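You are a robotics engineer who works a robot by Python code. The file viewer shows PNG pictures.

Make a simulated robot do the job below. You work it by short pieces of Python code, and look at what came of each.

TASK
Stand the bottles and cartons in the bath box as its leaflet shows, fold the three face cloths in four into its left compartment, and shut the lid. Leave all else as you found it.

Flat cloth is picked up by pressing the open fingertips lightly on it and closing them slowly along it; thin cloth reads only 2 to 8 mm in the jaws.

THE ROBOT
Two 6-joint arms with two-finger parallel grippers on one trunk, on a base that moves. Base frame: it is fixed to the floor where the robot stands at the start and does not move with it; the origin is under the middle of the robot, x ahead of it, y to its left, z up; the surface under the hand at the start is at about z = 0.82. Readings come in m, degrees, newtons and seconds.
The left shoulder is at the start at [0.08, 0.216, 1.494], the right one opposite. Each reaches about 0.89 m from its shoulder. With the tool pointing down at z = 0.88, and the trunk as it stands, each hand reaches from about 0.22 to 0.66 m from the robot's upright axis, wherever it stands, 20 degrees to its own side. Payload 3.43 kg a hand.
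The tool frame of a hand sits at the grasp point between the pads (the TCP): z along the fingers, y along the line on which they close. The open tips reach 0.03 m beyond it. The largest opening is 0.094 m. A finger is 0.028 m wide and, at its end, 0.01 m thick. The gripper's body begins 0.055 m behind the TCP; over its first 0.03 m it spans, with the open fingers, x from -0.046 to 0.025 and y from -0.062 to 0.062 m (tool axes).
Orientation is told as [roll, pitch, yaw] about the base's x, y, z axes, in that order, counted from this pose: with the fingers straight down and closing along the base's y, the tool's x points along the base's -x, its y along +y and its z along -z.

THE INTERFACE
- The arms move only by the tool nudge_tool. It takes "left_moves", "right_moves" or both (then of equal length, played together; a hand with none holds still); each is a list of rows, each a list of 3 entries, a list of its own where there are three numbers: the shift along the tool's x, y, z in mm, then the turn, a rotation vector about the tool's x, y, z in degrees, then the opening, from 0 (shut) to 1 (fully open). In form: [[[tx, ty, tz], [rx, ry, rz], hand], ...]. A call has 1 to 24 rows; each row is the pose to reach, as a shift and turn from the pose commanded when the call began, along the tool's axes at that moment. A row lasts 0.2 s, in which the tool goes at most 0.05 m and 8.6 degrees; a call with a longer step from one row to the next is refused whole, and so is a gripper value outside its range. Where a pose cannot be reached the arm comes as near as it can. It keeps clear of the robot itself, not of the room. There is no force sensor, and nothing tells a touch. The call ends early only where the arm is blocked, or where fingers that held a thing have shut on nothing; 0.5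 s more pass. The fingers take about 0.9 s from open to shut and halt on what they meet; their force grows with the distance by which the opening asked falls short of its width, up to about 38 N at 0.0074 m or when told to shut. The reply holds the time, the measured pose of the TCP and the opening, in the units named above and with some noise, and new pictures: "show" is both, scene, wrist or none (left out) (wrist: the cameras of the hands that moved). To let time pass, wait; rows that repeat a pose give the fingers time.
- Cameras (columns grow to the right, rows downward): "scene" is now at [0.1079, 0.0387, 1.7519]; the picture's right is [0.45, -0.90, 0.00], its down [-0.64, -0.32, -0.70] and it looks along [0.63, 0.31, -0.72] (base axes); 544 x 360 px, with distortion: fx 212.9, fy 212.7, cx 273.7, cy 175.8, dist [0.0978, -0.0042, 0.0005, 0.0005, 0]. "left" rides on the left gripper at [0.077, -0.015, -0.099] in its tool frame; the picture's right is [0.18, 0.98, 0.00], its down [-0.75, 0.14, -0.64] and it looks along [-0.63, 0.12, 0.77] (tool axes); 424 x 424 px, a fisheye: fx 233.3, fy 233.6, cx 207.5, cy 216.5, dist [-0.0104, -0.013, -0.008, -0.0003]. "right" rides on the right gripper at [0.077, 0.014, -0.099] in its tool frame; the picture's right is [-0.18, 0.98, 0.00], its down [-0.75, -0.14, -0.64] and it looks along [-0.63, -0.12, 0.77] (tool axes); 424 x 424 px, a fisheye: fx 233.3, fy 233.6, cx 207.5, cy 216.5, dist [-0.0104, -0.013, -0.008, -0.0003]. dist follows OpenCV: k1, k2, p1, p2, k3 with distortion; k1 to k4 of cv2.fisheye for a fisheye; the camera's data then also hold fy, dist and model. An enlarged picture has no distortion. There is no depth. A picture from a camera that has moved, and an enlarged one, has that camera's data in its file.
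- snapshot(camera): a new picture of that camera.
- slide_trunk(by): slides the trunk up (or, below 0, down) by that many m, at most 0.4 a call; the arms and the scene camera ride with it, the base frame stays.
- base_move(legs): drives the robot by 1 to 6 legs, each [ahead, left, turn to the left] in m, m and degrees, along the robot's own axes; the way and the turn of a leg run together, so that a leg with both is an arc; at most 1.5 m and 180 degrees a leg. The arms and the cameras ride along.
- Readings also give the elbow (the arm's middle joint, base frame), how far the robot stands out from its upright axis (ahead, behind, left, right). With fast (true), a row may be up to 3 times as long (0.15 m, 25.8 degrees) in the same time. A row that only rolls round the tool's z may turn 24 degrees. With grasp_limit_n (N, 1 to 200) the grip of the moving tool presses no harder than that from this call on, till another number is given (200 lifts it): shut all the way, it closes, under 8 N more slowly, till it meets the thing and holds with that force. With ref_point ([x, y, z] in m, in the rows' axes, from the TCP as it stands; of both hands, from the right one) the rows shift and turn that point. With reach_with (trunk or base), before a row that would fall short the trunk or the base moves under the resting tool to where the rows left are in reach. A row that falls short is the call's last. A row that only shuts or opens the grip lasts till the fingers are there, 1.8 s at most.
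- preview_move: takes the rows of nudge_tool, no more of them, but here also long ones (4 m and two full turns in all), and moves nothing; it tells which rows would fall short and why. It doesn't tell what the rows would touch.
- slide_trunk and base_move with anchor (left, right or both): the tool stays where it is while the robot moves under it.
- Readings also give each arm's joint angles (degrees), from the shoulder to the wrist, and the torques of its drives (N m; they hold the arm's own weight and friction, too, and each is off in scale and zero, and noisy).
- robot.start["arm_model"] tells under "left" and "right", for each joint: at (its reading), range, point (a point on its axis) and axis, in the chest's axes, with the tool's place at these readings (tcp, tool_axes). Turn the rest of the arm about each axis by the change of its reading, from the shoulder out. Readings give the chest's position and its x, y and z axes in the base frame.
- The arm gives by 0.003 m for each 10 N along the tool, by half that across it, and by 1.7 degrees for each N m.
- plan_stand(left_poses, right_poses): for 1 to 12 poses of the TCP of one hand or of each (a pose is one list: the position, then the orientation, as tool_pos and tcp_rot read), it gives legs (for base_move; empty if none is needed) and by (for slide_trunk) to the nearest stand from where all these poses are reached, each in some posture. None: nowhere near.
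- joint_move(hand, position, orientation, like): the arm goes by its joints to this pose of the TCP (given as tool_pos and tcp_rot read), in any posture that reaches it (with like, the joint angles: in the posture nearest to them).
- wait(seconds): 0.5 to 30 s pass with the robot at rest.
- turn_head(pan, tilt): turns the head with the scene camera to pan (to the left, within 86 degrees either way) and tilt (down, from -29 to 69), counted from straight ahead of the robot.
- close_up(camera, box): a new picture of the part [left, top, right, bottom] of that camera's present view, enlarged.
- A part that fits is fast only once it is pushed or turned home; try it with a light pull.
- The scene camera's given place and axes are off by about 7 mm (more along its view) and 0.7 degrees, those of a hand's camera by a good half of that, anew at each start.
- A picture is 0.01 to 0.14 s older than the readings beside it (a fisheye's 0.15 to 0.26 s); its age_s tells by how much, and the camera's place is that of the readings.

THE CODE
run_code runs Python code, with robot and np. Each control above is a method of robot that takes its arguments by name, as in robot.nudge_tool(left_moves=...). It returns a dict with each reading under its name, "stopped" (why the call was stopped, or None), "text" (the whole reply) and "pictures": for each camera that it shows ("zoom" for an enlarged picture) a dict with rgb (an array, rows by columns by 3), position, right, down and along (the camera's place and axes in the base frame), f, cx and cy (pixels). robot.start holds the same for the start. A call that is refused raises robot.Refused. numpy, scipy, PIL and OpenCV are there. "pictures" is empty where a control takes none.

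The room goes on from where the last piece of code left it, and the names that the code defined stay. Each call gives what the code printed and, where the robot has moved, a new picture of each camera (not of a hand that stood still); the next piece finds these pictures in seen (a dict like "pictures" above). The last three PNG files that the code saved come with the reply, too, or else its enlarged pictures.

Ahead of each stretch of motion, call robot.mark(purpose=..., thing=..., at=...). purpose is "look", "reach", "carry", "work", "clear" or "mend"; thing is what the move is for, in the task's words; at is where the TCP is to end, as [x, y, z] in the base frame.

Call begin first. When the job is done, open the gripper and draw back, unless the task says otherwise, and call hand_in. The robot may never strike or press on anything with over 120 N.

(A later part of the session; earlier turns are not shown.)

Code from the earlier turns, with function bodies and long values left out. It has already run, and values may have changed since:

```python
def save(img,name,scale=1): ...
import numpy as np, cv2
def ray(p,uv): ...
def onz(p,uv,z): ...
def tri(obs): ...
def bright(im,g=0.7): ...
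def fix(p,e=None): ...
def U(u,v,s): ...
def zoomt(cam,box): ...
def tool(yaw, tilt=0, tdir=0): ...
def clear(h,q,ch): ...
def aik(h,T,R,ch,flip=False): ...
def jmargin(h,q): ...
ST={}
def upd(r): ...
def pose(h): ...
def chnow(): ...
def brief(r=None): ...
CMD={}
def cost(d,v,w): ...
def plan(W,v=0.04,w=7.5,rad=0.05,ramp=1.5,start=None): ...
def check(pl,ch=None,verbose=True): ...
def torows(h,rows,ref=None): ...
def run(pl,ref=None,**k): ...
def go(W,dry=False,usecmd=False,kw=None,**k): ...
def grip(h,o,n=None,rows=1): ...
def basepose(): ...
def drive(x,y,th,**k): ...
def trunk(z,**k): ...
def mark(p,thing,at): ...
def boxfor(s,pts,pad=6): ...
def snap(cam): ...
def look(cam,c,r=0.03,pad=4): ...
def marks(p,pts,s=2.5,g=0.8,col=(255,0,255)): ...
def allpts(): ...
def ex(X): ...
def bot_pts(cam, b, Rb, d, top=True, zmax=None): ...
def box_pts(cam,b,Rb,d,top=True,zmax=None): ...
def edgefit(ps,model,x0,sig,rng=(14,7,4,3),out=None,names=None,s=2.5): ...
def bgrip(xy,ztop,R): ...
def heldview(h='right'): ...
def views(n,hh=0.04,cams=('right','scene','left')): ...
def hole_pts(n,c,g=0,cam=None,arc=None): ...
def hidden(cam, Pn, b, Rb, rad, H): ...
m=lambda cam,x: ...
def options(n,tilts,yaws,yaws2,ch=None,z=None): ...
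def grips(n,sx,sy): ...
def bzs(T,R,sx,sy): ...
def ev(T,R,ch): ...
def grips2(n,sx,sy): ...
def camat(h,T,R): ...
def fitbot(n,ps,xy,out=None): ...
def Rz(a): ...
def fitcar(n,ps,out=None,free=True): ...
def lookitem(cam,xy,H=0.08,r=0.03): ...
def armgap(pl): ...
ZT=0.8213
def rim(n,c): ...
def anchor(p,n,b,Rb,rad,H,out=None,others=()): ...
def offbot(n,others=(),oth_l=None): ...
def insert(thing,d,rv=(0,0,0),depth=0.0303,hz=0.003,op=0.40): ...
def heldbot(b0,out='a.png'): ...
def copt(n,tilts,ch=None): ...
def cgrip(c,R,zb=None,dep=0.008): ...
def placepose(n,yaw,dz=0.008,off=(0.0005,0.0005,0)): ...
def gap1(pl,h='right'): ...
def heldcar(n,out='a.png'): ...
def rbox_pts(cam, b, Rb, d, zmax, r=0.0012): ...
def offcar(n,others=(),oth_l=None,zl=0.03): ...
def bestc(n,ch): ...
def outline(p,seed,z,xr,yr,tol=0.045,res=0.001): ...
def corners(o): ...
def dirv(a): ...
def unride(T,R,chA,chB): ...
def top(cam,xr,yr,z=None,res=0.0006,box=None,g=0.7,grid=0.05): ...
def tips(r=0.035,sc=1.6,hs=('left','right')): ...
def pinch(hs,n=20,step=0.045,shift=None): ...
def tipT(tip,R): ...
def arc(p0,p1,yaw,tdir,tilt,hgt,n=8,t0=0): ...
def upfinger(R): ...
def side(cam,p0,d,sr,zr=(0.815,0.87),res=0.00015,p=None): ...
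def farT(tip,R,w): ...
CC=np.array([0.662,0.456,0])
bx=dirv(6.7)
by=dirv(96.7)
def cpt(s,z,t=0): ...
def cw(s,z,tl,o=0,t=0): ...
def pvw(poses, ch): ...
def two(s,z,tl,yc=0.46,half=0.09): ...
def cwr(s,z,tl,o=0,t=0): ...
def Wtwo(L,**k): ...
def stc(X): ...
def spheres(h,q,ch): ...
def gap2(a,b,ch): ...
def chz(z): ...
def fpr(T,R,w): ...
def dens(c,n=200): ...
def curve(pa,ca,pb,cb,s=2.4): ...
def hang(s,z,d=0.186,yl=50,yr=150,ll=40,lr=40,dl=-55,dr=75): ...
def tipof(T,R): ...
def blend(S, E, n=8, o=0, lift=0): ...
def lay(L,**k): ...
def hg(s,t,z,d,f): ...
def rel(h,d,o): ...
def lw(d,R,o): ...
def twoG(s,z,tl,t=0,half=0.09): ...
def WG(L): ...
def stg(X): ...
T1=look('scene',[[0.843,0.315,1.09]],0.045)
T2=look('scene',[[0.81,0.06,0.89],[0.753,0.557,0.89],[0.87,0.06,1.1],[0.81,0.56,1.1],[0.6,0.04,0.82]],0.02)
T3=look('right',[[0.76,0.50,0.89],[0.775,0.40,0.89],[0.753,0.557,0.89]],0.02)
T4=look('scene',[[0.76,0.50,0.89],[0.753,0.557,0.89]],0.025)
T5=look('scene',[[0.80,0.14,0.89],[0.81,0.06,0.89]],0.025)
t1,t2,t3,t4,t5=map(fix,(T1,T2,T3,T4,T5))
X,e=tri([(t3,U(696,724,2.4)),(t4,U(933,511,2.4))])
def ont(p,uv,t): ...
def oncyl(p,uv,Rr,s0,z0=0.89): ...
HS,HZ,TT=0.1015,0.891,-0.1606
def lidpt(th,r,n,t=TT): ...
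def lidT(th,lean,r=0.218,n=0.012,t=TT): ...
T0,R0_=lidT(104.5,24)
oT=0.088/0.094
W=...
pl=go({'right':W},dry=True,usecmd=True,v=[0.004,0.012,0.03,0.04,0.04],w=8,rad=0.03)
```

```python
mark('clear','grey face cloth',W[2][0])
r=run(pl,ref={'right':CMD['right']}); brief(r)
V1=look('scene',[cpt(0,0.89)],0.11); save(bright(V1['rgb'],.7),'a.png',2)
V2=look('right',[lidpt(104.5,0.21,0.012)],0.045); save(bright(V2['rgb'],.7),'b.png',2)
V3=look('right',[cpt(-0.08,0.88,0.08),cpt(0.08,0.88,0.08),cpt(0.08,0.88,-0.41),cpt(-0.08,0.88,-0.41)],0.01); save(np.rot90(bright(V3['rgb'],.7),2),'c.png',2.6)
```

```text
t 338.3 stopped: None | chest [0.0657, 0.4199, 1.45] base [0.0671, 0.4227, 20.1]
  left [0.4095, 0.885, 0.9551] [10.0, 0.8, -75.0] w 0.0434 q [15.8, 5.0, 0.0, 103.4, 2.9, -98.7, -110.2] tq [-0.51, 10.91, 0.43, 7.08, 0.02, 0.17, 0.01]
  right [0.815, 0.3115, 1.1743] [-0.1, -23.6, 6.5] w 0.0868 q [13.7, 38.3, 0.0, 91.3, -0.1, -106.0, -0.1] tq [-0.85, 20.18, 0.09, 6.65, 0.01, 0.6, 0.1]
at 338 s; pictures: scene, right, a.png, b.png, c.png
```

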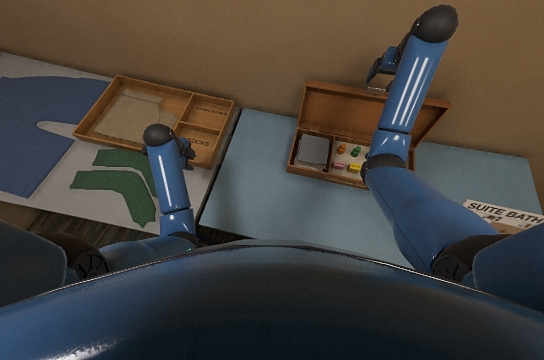

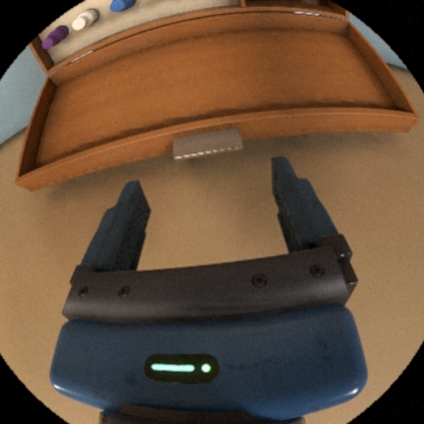

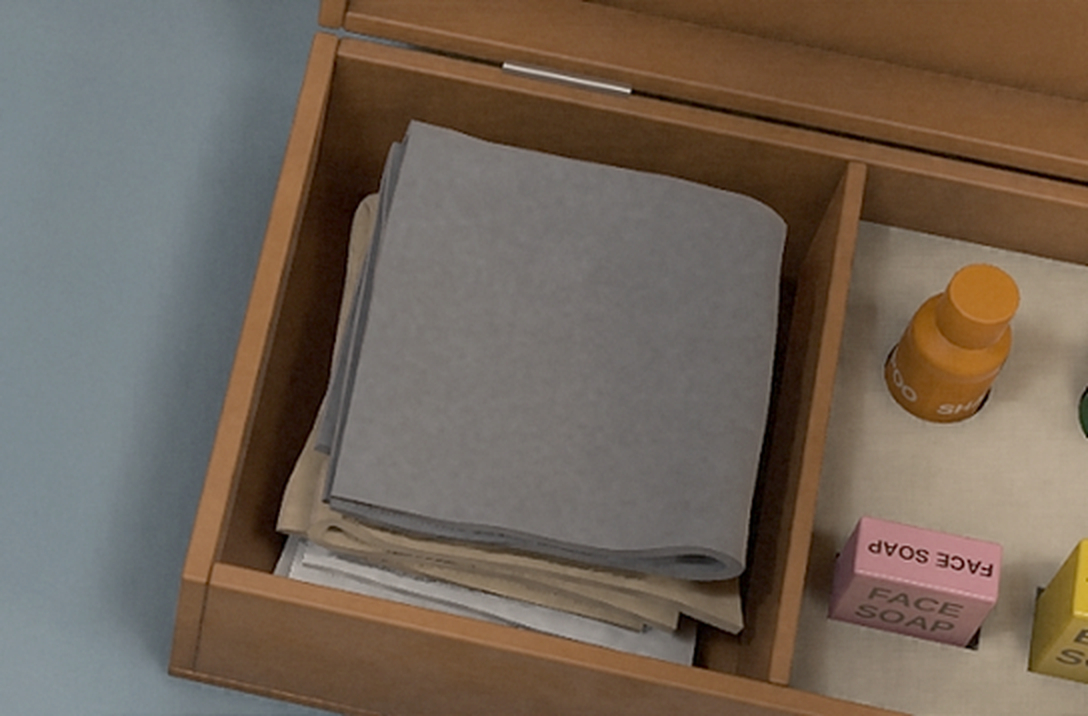

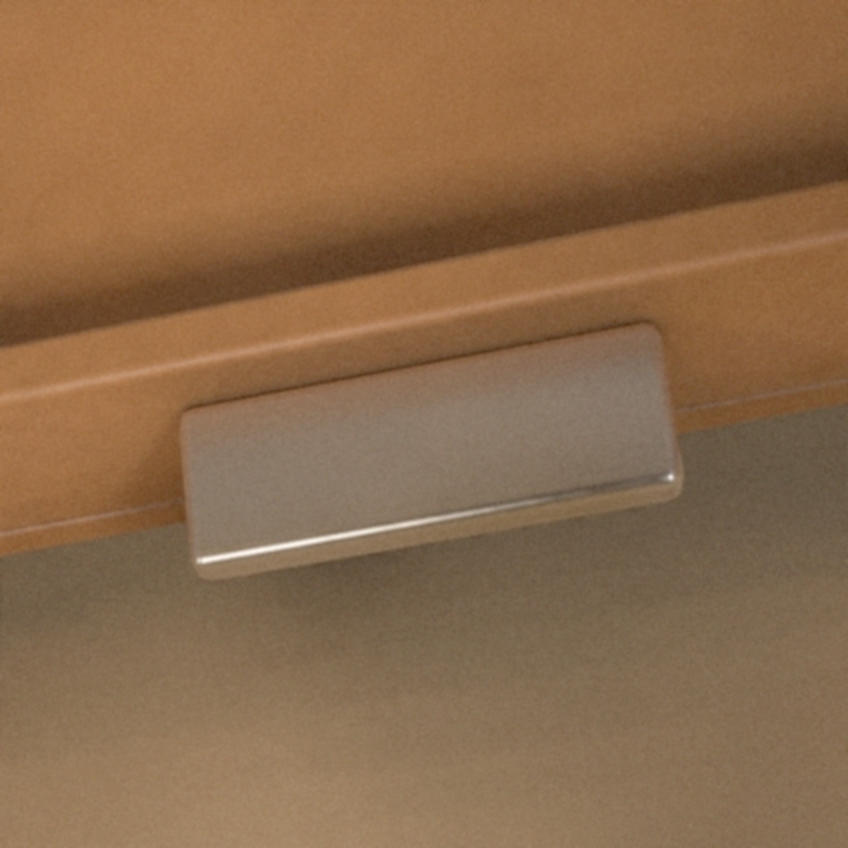

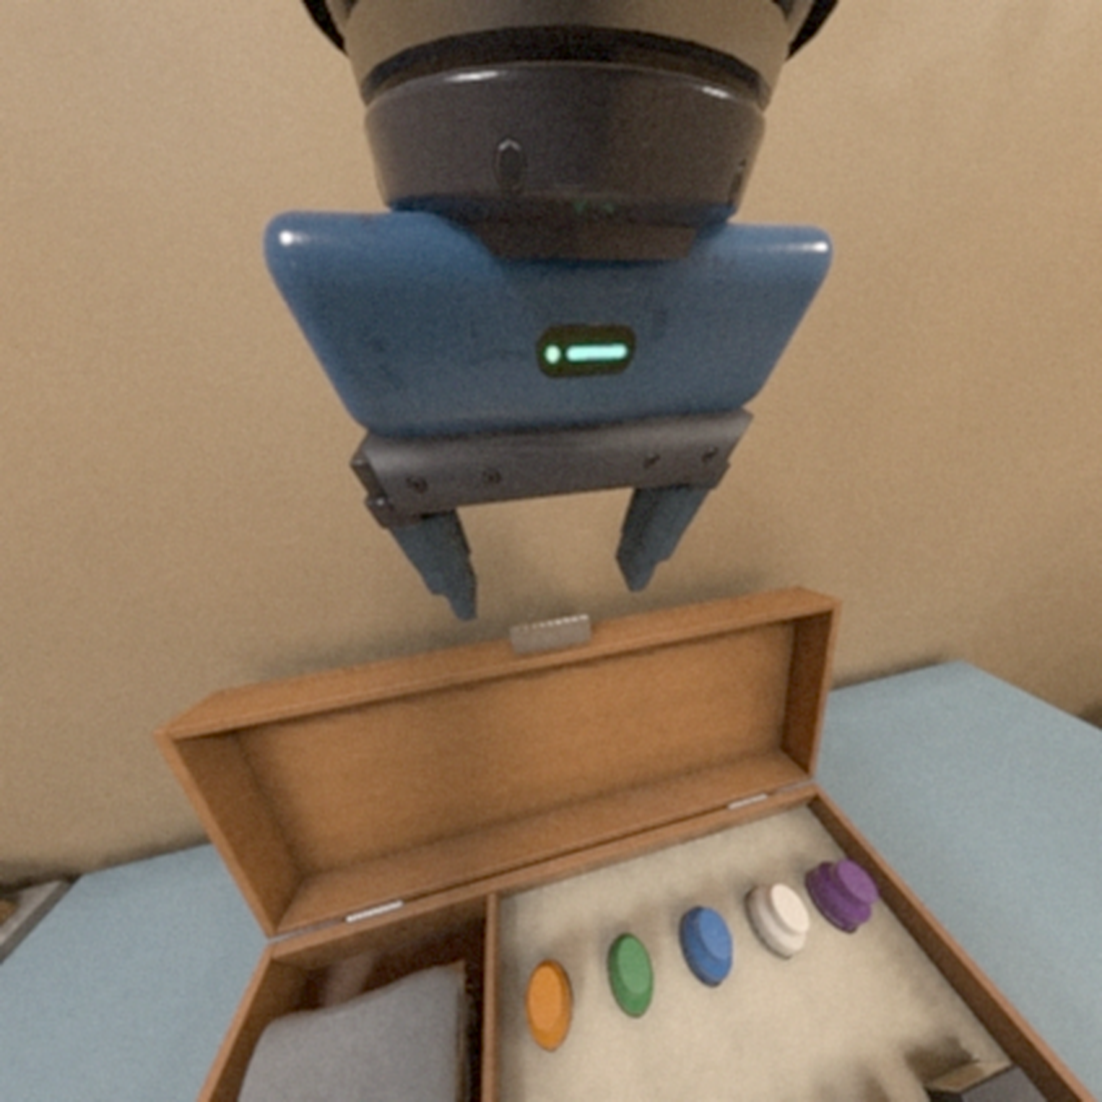

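```python
v1,v2,v3=map(fix,(V1,V2,V3))
TP={}
for n,a_,b_ in(('top L',(378,286),(672,478)),('top R',(797,361),(200,561)),('base L',(320,415),(655,325)),('base R',(735,490),(186,412))):
    X,e=tri([(t1,U(*a_,2)),(v2,U(*b_,2))]); TP[n]=X; c_=stc(X); print(n,c_,e,'r %.4f ang %.1f'%(np.hypot(c_[0]-HS,c_[2]-HZ),np.degrees(np.arctan2(c_[2]-HZ,HS-c_[0]))))
S3=lambda u_,v_:U(1102-u_,1102-v_,2.6)
for n,a_,b_ in(('lid R',(1081,247),(840,603)),('lid L',(229,98),(158,733)),('lid R back',(1068,213),(803,588))):
    X,e=tri([(t2,U(*a_,2.4)),(v3,S3(*b_))]); c_=stc(X); print(n,c_,e,'r %.4f ang %.1f'%(np.hypot(c_[0]-HS,c_[2]-HZ),np.degrees(np.arctan2(c_[2]-HZ,HS-c_[0]))))
X,e=tri([(v1,U(411,122,2)),(v3,S3(272,1022))]); print('grey far left',stc(X),e)
for u_,z in(((330,497),0.902),((315,450),0.888),((738,560),0.902),((780,215),0.902)): print(stc(onz(v1,U(*u_,2),z)))
```

```text
top L [ 0.1659 -0.1319  1.1004] [0.5, 0.5] r 0.2191 ang 107.1
top R [ 0.1731 -0.1922  1.0939] [0.1, 0.1] r 0.2152 ang 109.4
base L [ 0.1598 -0.1312  1.0821] [0.4, 0.4] r 0.1998 ang 107.0
base R [ 0.1599 -0.1897  1.0818] [0.0, 0.0] r 0.1995 ang 107.0
lid R [ 0.1486 -0.407   1.0837] [1.6, 1.6] r 0.1984 ang 103.7
lid L [0.1534 0.0893 1.078 ] [2.4, 2.4] r 0.1941 ang 105.5
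lid R back [ 0.1745 -0.4026  1.0823] [1.6, 1.6] r 0.2048 ang 110.9
grey far left [0.0666 0.0544 0.9001] [0.4, 0.4]
[-0.0691  0.053   0.902 ]
[-0.0468  0.0604  0.888 ]
[-0.0609 -0.0644  0.902 ]
[ 0.0587 -0.0603  0.902 ]
at 338 s; pictures: none, as the robot has not moved
```

```python
def lidT(th,lean,r=0.2135,n=0.0095,t=-0.1605):
    R=tool(6.7,lean,6.7); return lidpt(th,r,n,t)-0.024*R[:,2],R
T0,R0_=lidT(105,24); oT=0.078/0.094
mark('reach','lid',T0)
r=go({'right':[(T0-R0_[:,2]*0.015,R0_,oT),(T0,R0_,oT)]},v=[0.02,0.008],rad=0.02); brief(r)
T,R=pose('right'); p=look('right',T+R@[0,0,0.025],0.045); save(np.rot90(bright(p['rgb'],.7),2),'a.png',2)
p=look('scene',T+R@[0,0,0.025],0.045); save(bright(p['rgb'],.7),'b.png',2)
```

```text
right rows 6 clear(leaf,lid,wall) [0.224 0.011 0.028] at [5 5 5] jmargin 10@0 min elbow 82 max dq 3 end q [ 14.  37.   0.  82.   0. -95.  -0.]
t 339.9 stopped: None | chest [0.066, 0.42, 1.45] base [0.0671, 0.4227, 20.1]
  left [0.4096, 0.8851, 0.955] [10.0, 0.8, -75.0] w 0.0434 q [15.8, 5.0, 0.0, 103.4, 2.9, -98.7, -110.2] tq [-0.52, 10.88, 0.4, 7.23, 0.05, 0.16, -0.01]
  right [0.8357, 0.3153, 1.1158] [0.0, -24.3, 6.8] w 0.0778 q [13.7, 36.4, 0.0, 82.8, 0.2, -94.8, -0.3] tq [-0.18, 20.78, 0.06, 8.67, 0.04, 0.59, 0.05]
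at 340 s; pictures: scene, right, a.png, b.png
```

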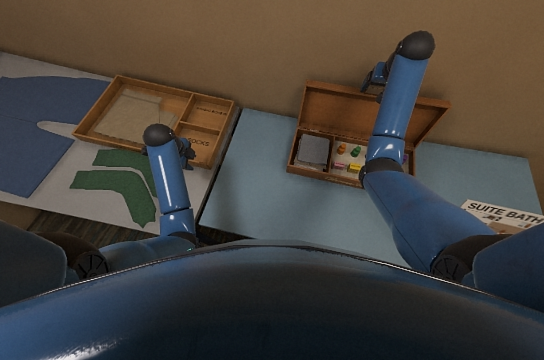

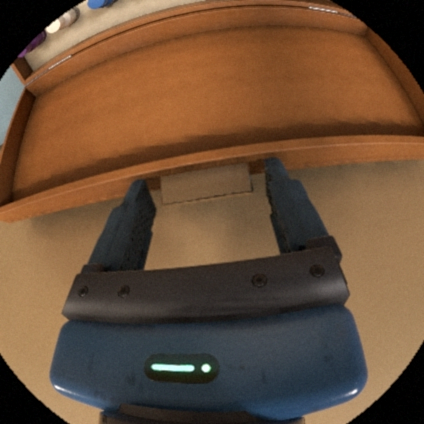

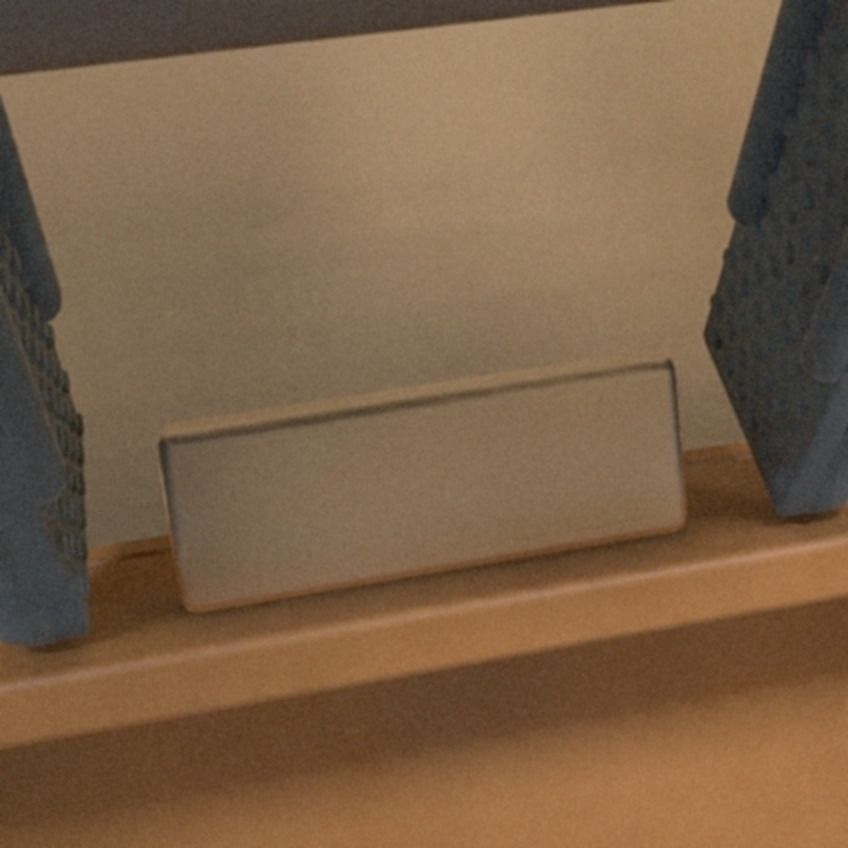

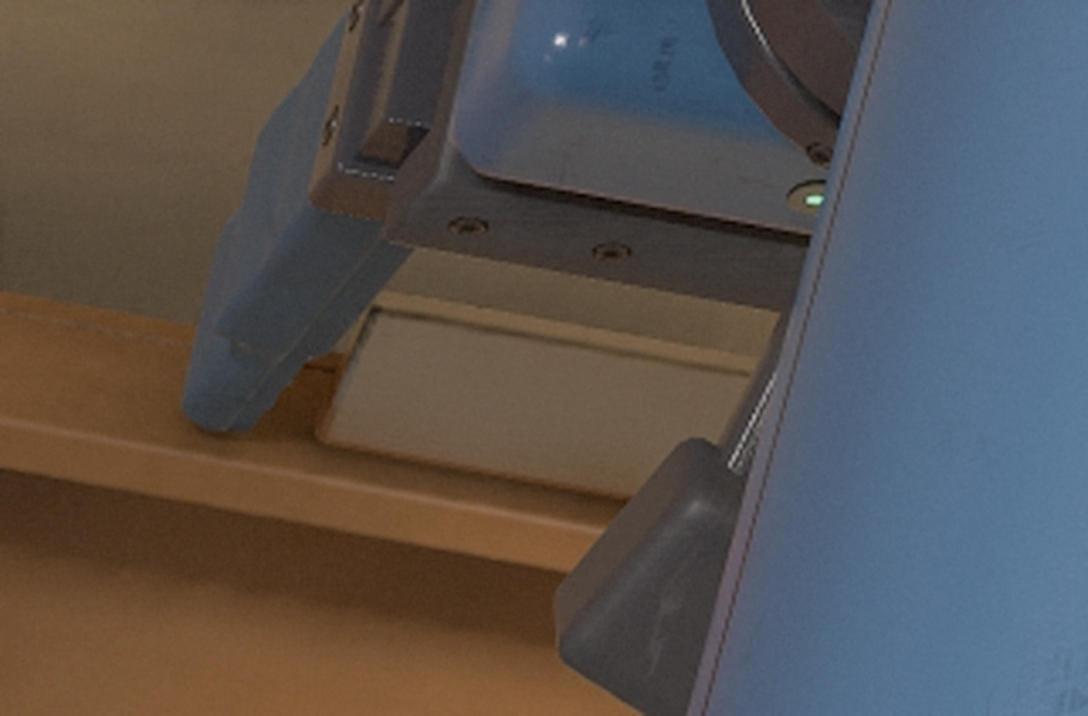

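```python
def lean_of(th): return 24+(57-24)*(105-th)/105
def lidrows(ths): return {'right':[(*lidT(th,lean_of(th)),0) for th in ths]}
def prof(a,b,n,ra=2.0):
    tt=np.linspace(0,n,400); v=np.clip(np.minimum(tt,n-tt)/ra,0,1); s=np.cumsum(v); s=(s-s[0])/(s[-1]-s[0]); return a+(b-a)*np.interp(np.arange(1,n+1),tt,s)
mark('work','lid',lidT(0,57)[0])
r=grip('right',0,12,rows=1)
assert 0.053<ST['right_gripper_width']<0.062
pl=lidrows(prof(105,70,10)); assert check(pl)
r=run(pl,ref={'right':CMD['right']}); brief(r); print('cmd',CMD['right'][0].round(4))
T,R=pose('right'); p=look('right',T+R@[0,0,0.025],0.045); save(np.rot90(bright(p['rgb'],.7),2),'a.png',2)
```

```text
grip [0.0599] None
right rows 10 clear(leaf,lid,wall) [0.22  0.014 0.033] at [2 0 0] jmargin 16@4 min elbow 84 max dq 5 end q [ 14.  12.   0. 119.   0. -96.  -0.]
t 344.5 stopped: None | chest [0.0655, 0.4205, 1.45] base [0.0671, 0.4227, 20.1]
  left [0.4094, 0.8854, 0.9549] [10.0, 0.7, -75.0] w 0.0434 q [15.8, 5.0, 0.0, 103.4, 2.9, -98.7, -110.2] tq [-0.4, 10.7, 0.61, 7.21, 0.05, 0.23, 0.02]
  right [0.7036, 0.2999, 1.1146] [-0.3, -35.3, 7.1] w 0.0599 q [13.8, 11.6, 0.0, 119.2, 0.2, -95.6, -0.6] tq [0.4, 13.61, 0.39, 6.36, -0.27, 0.71, 0.04]
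cmd [0.7042 0.2994 1.1145]
at 345 s; pictures: scene, right, a.png
```

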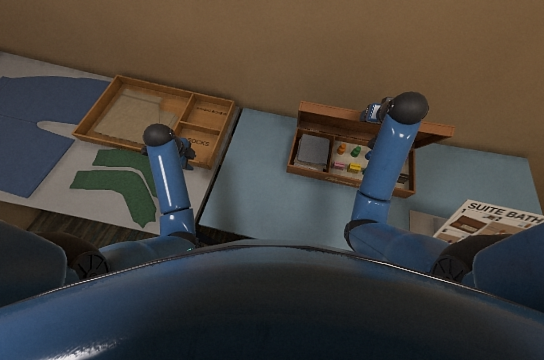

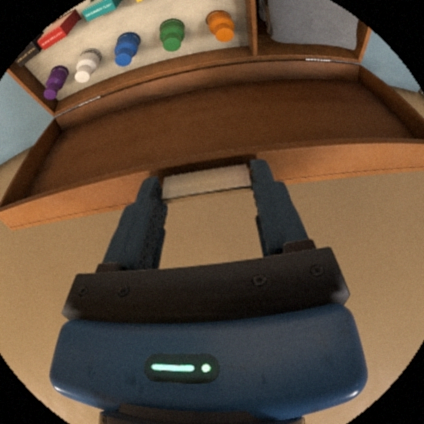

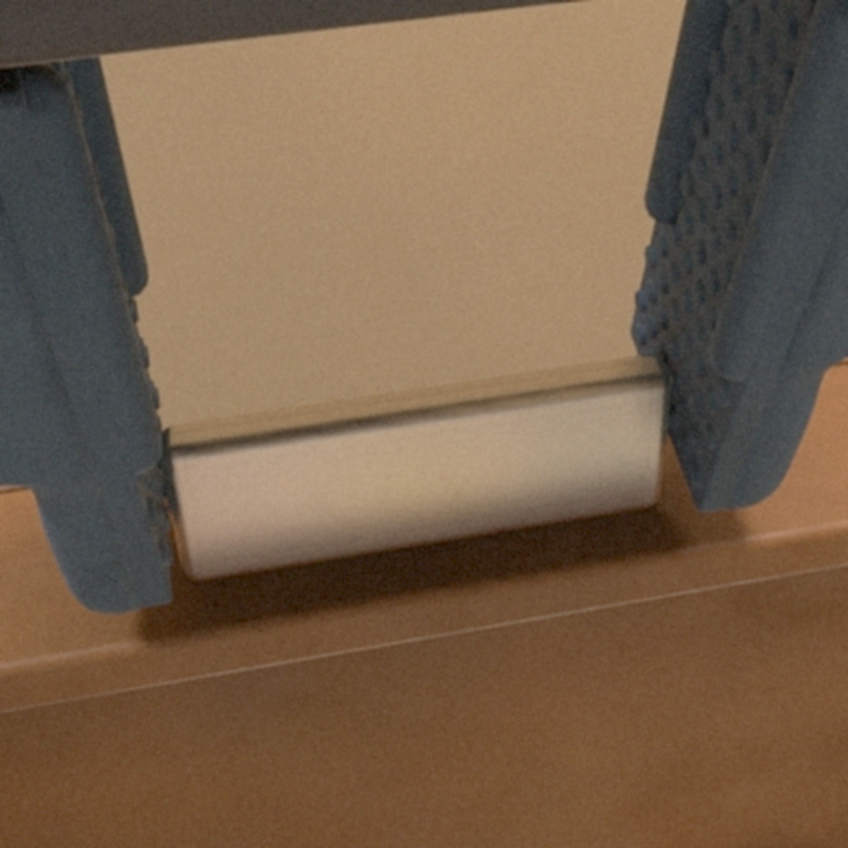

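```python
ths=np.concatenate([prof(70,-0.4,20,ra=2.0)]); 
f=np.linspace(0,1,21)[1:]; ths=70-70.4*(1-(1-(3*f**2-2*f**3))**1.25)
print(ths.round(1))
pl=lidrows(ths); assert check(pl)
pv=robot.preview_move(right_moves=torows('right',pl['right'],CMD['right'])); print(pv['text']); assert 'short' not in pv['text']
r=run(pl,ref={'right':CMD['right']}); brief(r); print('cmd',CMD['right'][0].round(4))
T,R=pose('right'); p=look('right',T+R@[0,0,0.025],0.06); save(np.rot90(bright(p['rgb'],.7),2),'a.png',2)
p=look('scene',[cpt(-0.1,0.82,0.09),cpt(0.1,0.93,0.09),cpt(0.1,0.93,-0.41),cpt(-0.1,0.82,-0.41)],0.02); save(bright(p['rgb'],.7),'b.png',2.4)
```

```text
[69.4 67.5 64.7 61.  56.5 51.5 46.1 40.5 34.8 29.2 23.8 18.7 14.1 10.   6.5  3.8  1.7  0.4 -0.3 -0.4]
right rows 20 clear(leaf,lid,wall) [0.197 0.125 0.165] at [15  0  0] jmargin 17@7 min elbow 109 max dq 7 end q [ 14. -29.   0. 109.   2. -23.  -3.]
every row is in reach
t 348.6 stopped: None | chest [0.0653, 0.4214, 1.45] base [0.0671, 0.4228, 20.1]
  left [0.4092, 0.886, 0.9548] [10.0, 0.7, -75.0] w 0.0434 q [15.8, 5.0, 0.0, 103.4, 2.9, -98.7, -110.2] tq [-0.6, 11.01, 0.22, 7.28, 0.0, 0.24, 0.0]
  right [0.5487, 0.282, 0.9122] [-0.2, -57.4, 7.0] w 0.0599 q [14.5, -28.9, 0.0, 108.7, 2.8, -22.5, -3.3] tq [2.65, 2.78, -0.22, 8.33, -0.5, 1.4, -0.05]
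cmd [0.5494 0.2812 0.912 ]
at 349 s; pictures: scene, right, a.png, b.png
```

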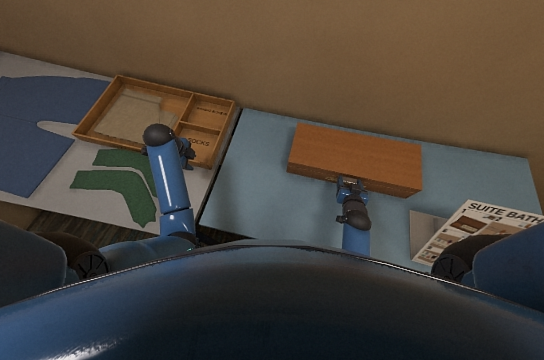

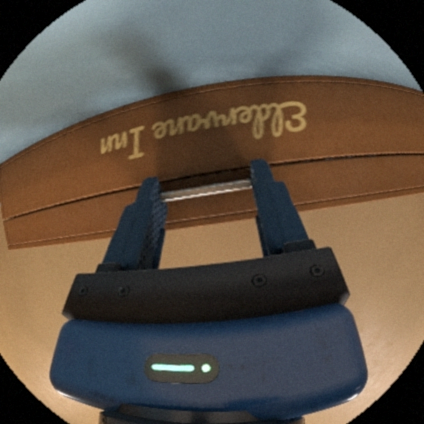

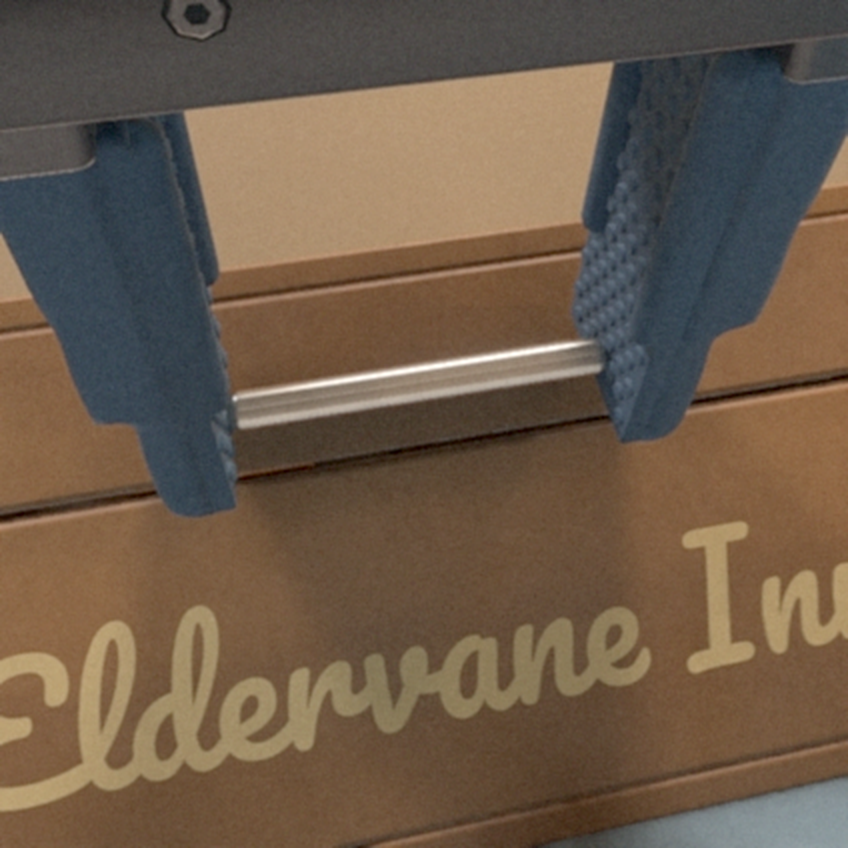

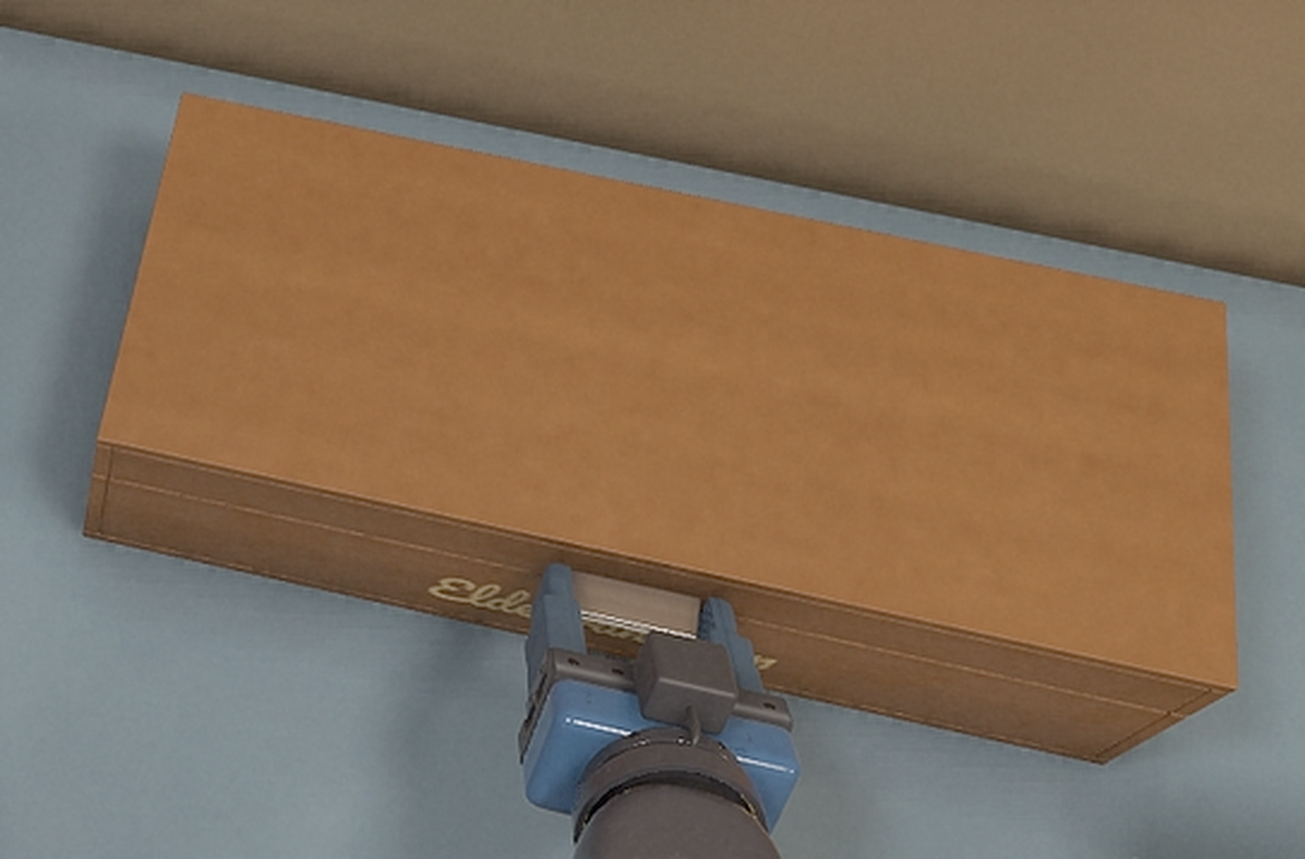

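```python
def seam(nm):
    o=[]
    for t in(-0.06,-0.26):
        p=look('right',cpt(-0.0996,0.89,t),0.012,pad=2); o.append(side('right',cpt(-0.0996,0,t),by,(-0.012,0.012),zr=(0.878,0.902),res=0.00005,p=p))
    return np.hstack(o)
s0=seam('held')
T,R=CMD['right']; Rn=tool(6.7,42,6.7)
W=[(T-R[:,2]*0.002,R,0.076/0.094),(T-R[:,2]*0.04,R,0.085/0.094),(T-bx*0.095+[0,0,0.055],Rn,1.0)]
pl=go({'right':W},dry=True,usecmd=True,v=[0.001,0.018,0.03],w=6,rad=0.02); assert check(pl,verbose=False)
pv=robot.preview_move(right_moves=torows('right',pl['right'],CMD['right'])); print(pv['text']); assert 'short' not in pv['text']
for a in pl['right']: print(((a[0]-T)*1000).round(1),round(a[2],2))
save(s0,'a.png')
```

```text
right rows 14 clear(leaf,lid,wall) [0.196 0.205 0.313] at [8 0 0] jmargin 15@13 min elbow 109 max dq 9 end q [ 16. -42.   0. 132.   2. -48.  -3.]
right hand would fall short: row 11, 12, 13, 14 (row 11: the arm would meet the robot's body; short by 0.009 m and 1.0 degrees; no clear posture reaches the last pose from here; it does with the base 0.1 m ahead and 0.0 to the left; it does with the tool turned by [-11.0, -1.0, -10.0] degrees about the base axes; with reach_with the robot looks for a place from which the rows are in reach)
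Traceback (most recent call last):
  File "code161", line 10, in <module>
    pv=robot.preview_move(right_moves=torows('right',pl['right'],CMD['right'])); print(pv['text']); assert 'short' not in pv['text']
                                                                                                           ^^^^^^^^^^^^^^^^^^^^^^^^^
AssertionError
at 349 s; pictures: scene, 778_zoom.png, 780_zoom.png
```

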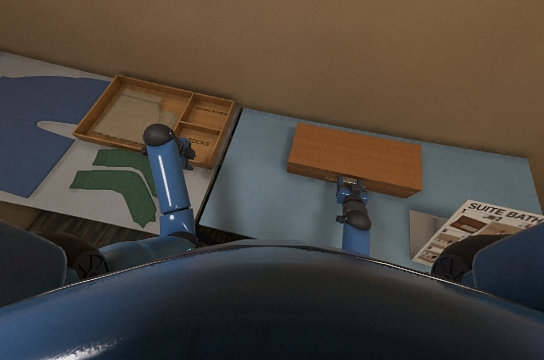

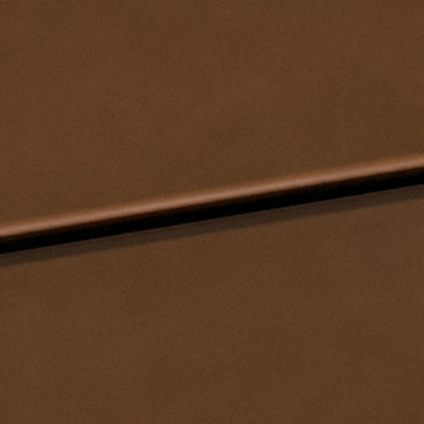

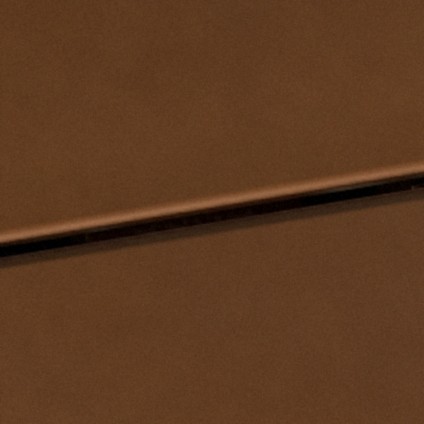

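```python
T,R=CMD['right']; Rn=tool(6.7,18,6.7); Te=T-bx*0.10+[0,0,0.065]
W=[(T-R[:,2]*0.002,R,0.078/0.094),(T-R[:,2]*0.035,tool(6.7,50,6.7),0.088/0.094),(Te,Rn,1.0)]
pl=go({'right':W},dry=True,usecmd=True,v=[0.001,0.018,0.03],w=6,rad=0.02); assert check(pl,verbose=False)
pv=robot.preview_move(right_moves=torows('right',pl['right'],CMD['right'])); print(pv['text']); assert 'short' not in pv['text']
print([(round(float(np.linalg.norm(a[0]-T))*1000,1),round(a[2],2)) for a in pl['right']])
mark('clear','lid',Te)
r=run(pl,ref={'right':CMD['right']}); brief(r)
s1=seam('free'); save(np.vstack([s0,s1]),'a.png')
p=look('scene',[cpt(-0.1,0.82,0.09),cpt(0.1,0.93,0.09),cpt(0.1,0.93,-0.41),cpt(-0.1,0.82,-0.41)],0.02); F1=p
save(marks(p,[cpt(s,z,t) for s in(-0.0996,) for t in(0.0887,-0.4098) for z in(ZT,0.89)],2.4,g=0.7),'b.png')
p=look('scene',[cpt(-0.1,0.89,-0.41),cpt(0.1,0.89,-0.41)],0.03); save(bright(p['rgb'],.7),'c.png',2.2)
```

```text
right rows 16 clear(leaf,lid,wall) [0.196 0.205 0.313] at [7 0 0] jmargin 11@15 min elbow 109 max dq 10 end q [ 15. -29.   0. 136.   0. -89.  -1.]
every row is in reach
[(0.2, np.float64(0.07)), (0.6, np.float64(0.25)), (1.1, np.float64(0.44)), (2.0, np.float64(0.58)), (3.0, np.float64(0.66)), (4.0, np.float64(0.73)), (4.9, np.float64(0.78)), (6.1, np.float64(0.83)), (23.3, np.float64(0.9)), (39.8, np.float64(0.94)), (54.6, np.float64(0.95)), (69.9, np.float64(0.96)), (85.2, np.float64(0.97)), (100.5, np.float64(0.99)), (114.4, np.float64(1.0)), (119.3, np.float64(1.0))]
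t 353.1 stopped: None | chest [0.0657, 0.42, 1.45] base [0.0671, 0.4227, 20.1]
  left [0.4095, 0.885, 0.9551] [10.0, 0.8, -75.0] w 0.0434 q [15.8, 5.0, 0.0, 103.4, 2.9, -98.7, -110.2] tq [-0.34, 10.77, -0.26, 7.5, 0.05, 0.21, 0.03]
  right [0.4505, 0.2685, 0.9751] [-0.2, -18.3, 6.8] w 0.0938 q [14.5, -28.9, 0.0, 135.4, 0.1, -88.2, -1.1] tq [-0.35, 0.89, 0.58, 7.41, 0.12, 0.63, 0.0]
at 353 s; pictures: scene, right, a.png, b.png, c.png
```

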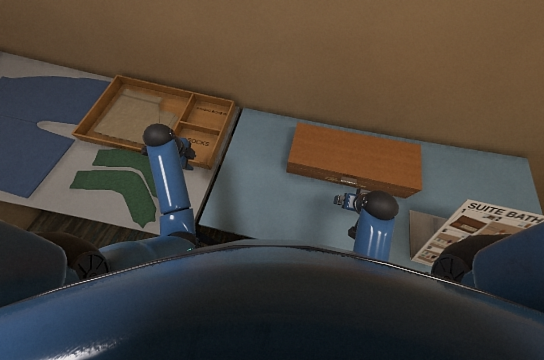

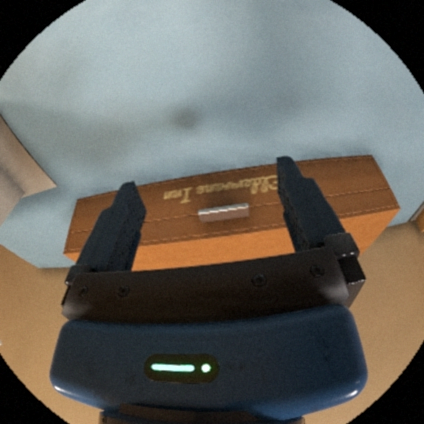

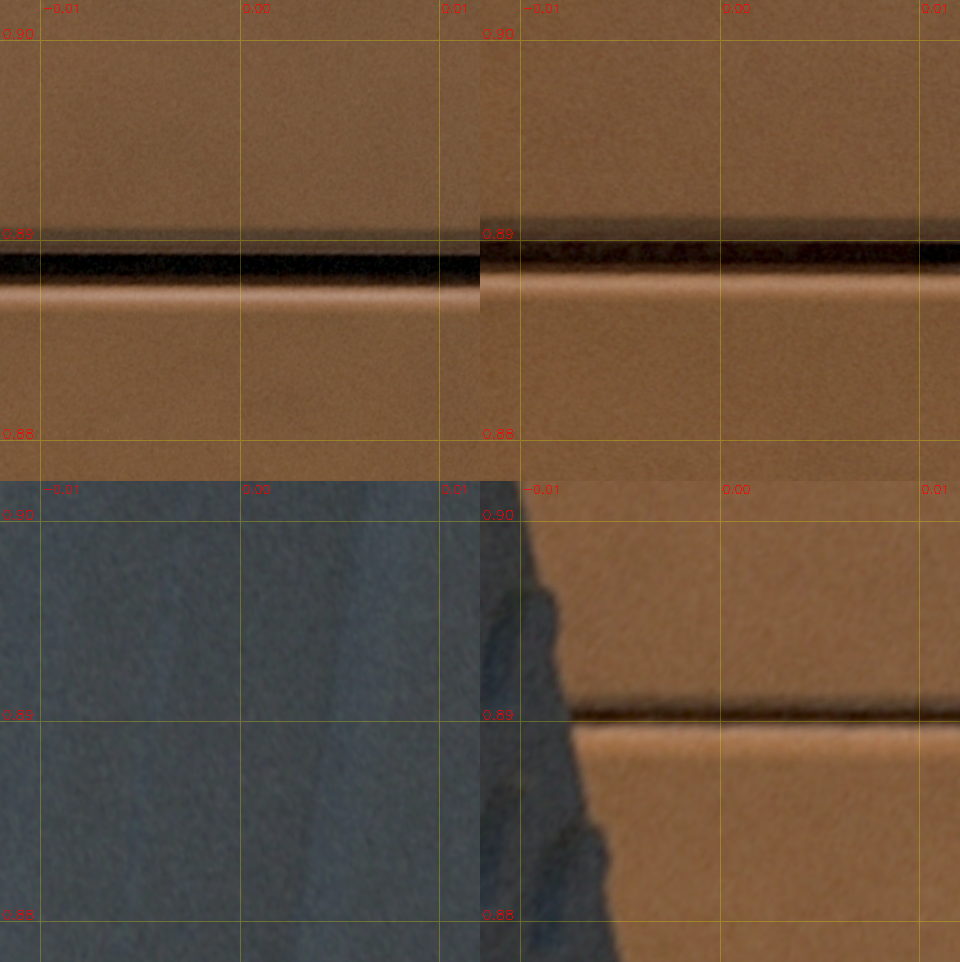

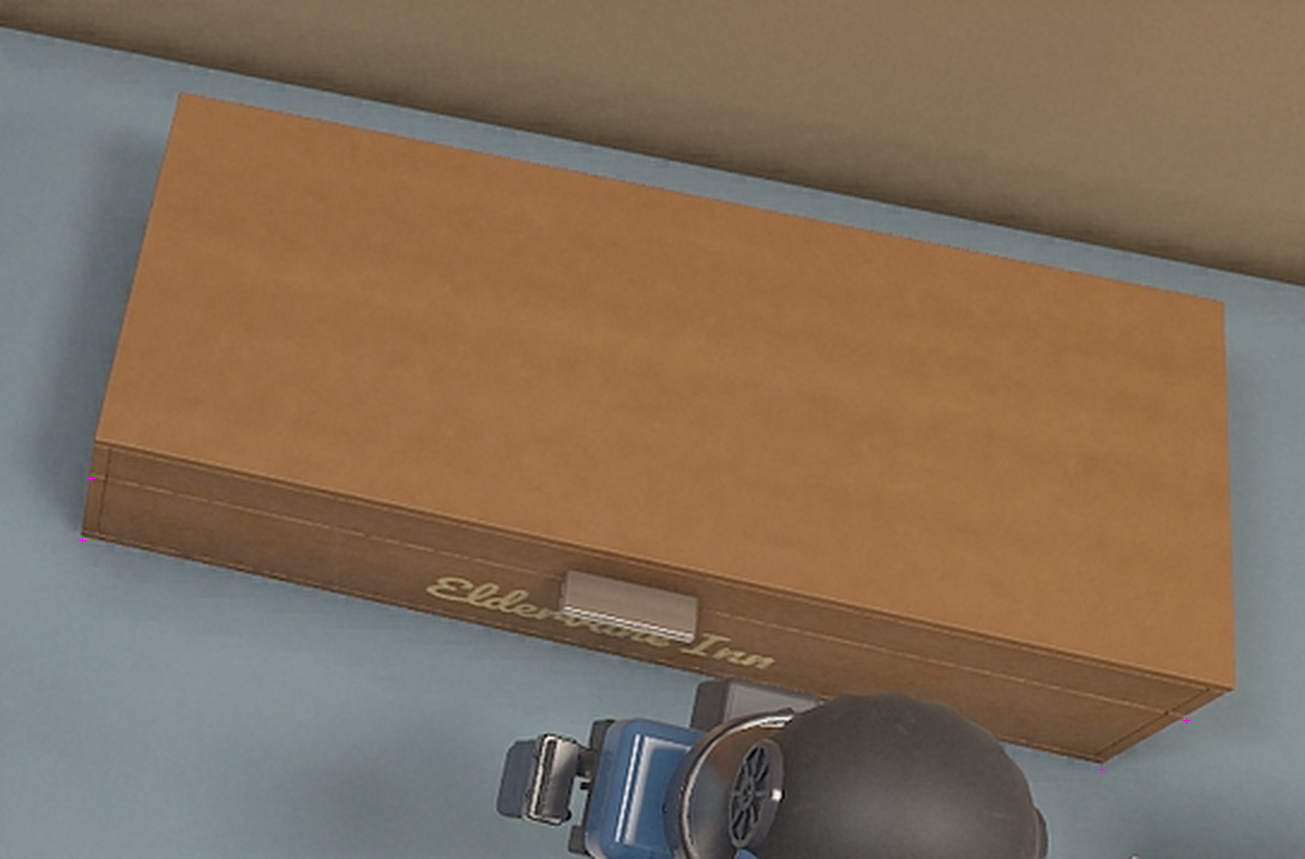

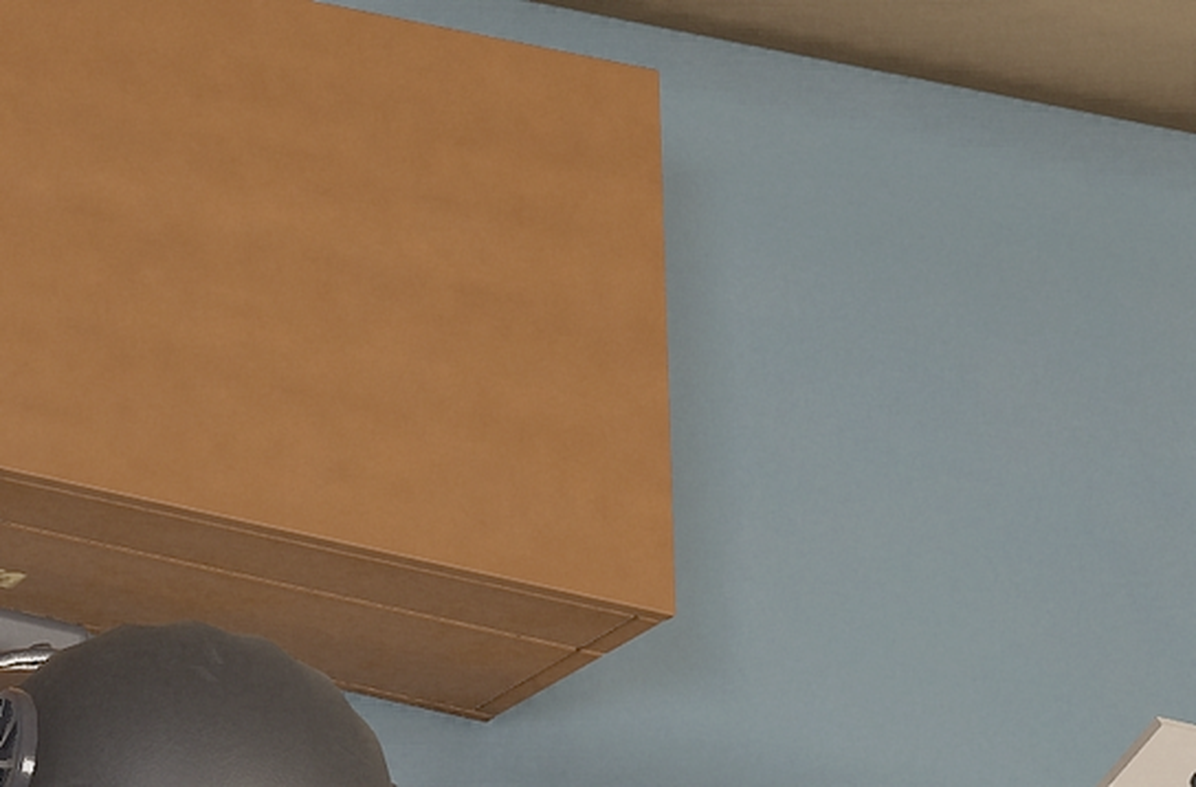

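```python
p=zoomt('scene',[0,40,544,290]); save(bright(p['rgb'],.7),'a.png',2.5); brief()
```

```text
t 353.1 stopped: None | chest [0.0657, 0.42, 1.45] base [0.0671, 0.4227, 20.1]
  left [0.4095, 0.885, 0.9551] [10.0, 0.8, -75.0] w 0.0434 q [15.8, 5.0, 0.0, 103.4, 2.9, -98.7, -110.2] tq [-0.34, 10.77, -0.26, 7.5, 0.05, 0.21, 0.03]
  right [0.4505, 0.2685, 0.9751] [-0.2, -18.3, 6.8] w 0.0938 q [14.5, -28.9, 0.0, 135.4, 0.1, -88.2, -1.1] tq [-0.35, 0.89, 0.58, 7.41, 0.12, 0.63, 0.0]
at 353 s; pictures: a.png
```

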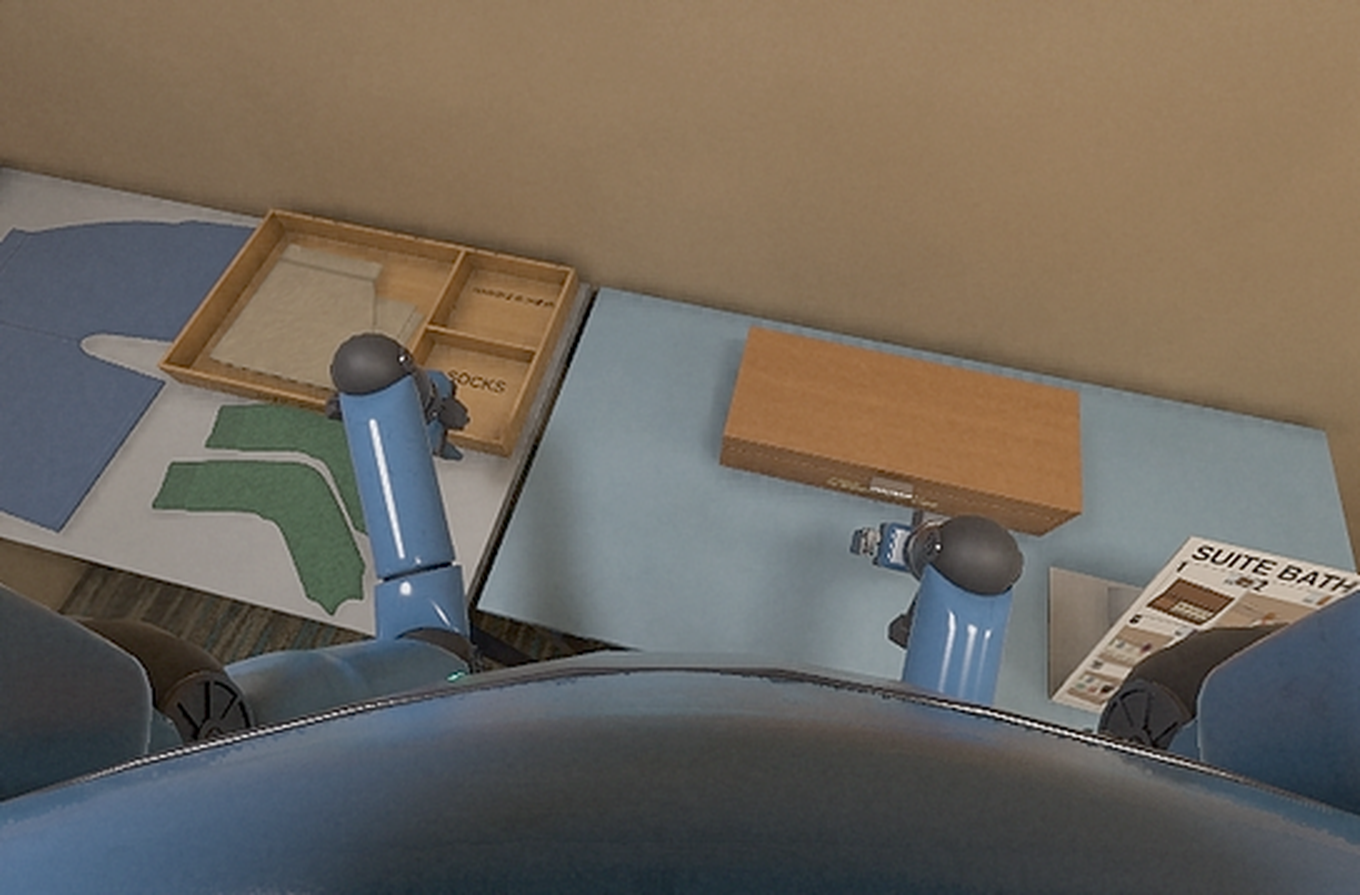

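Request:
hand_in()

```text
Handed in.
```

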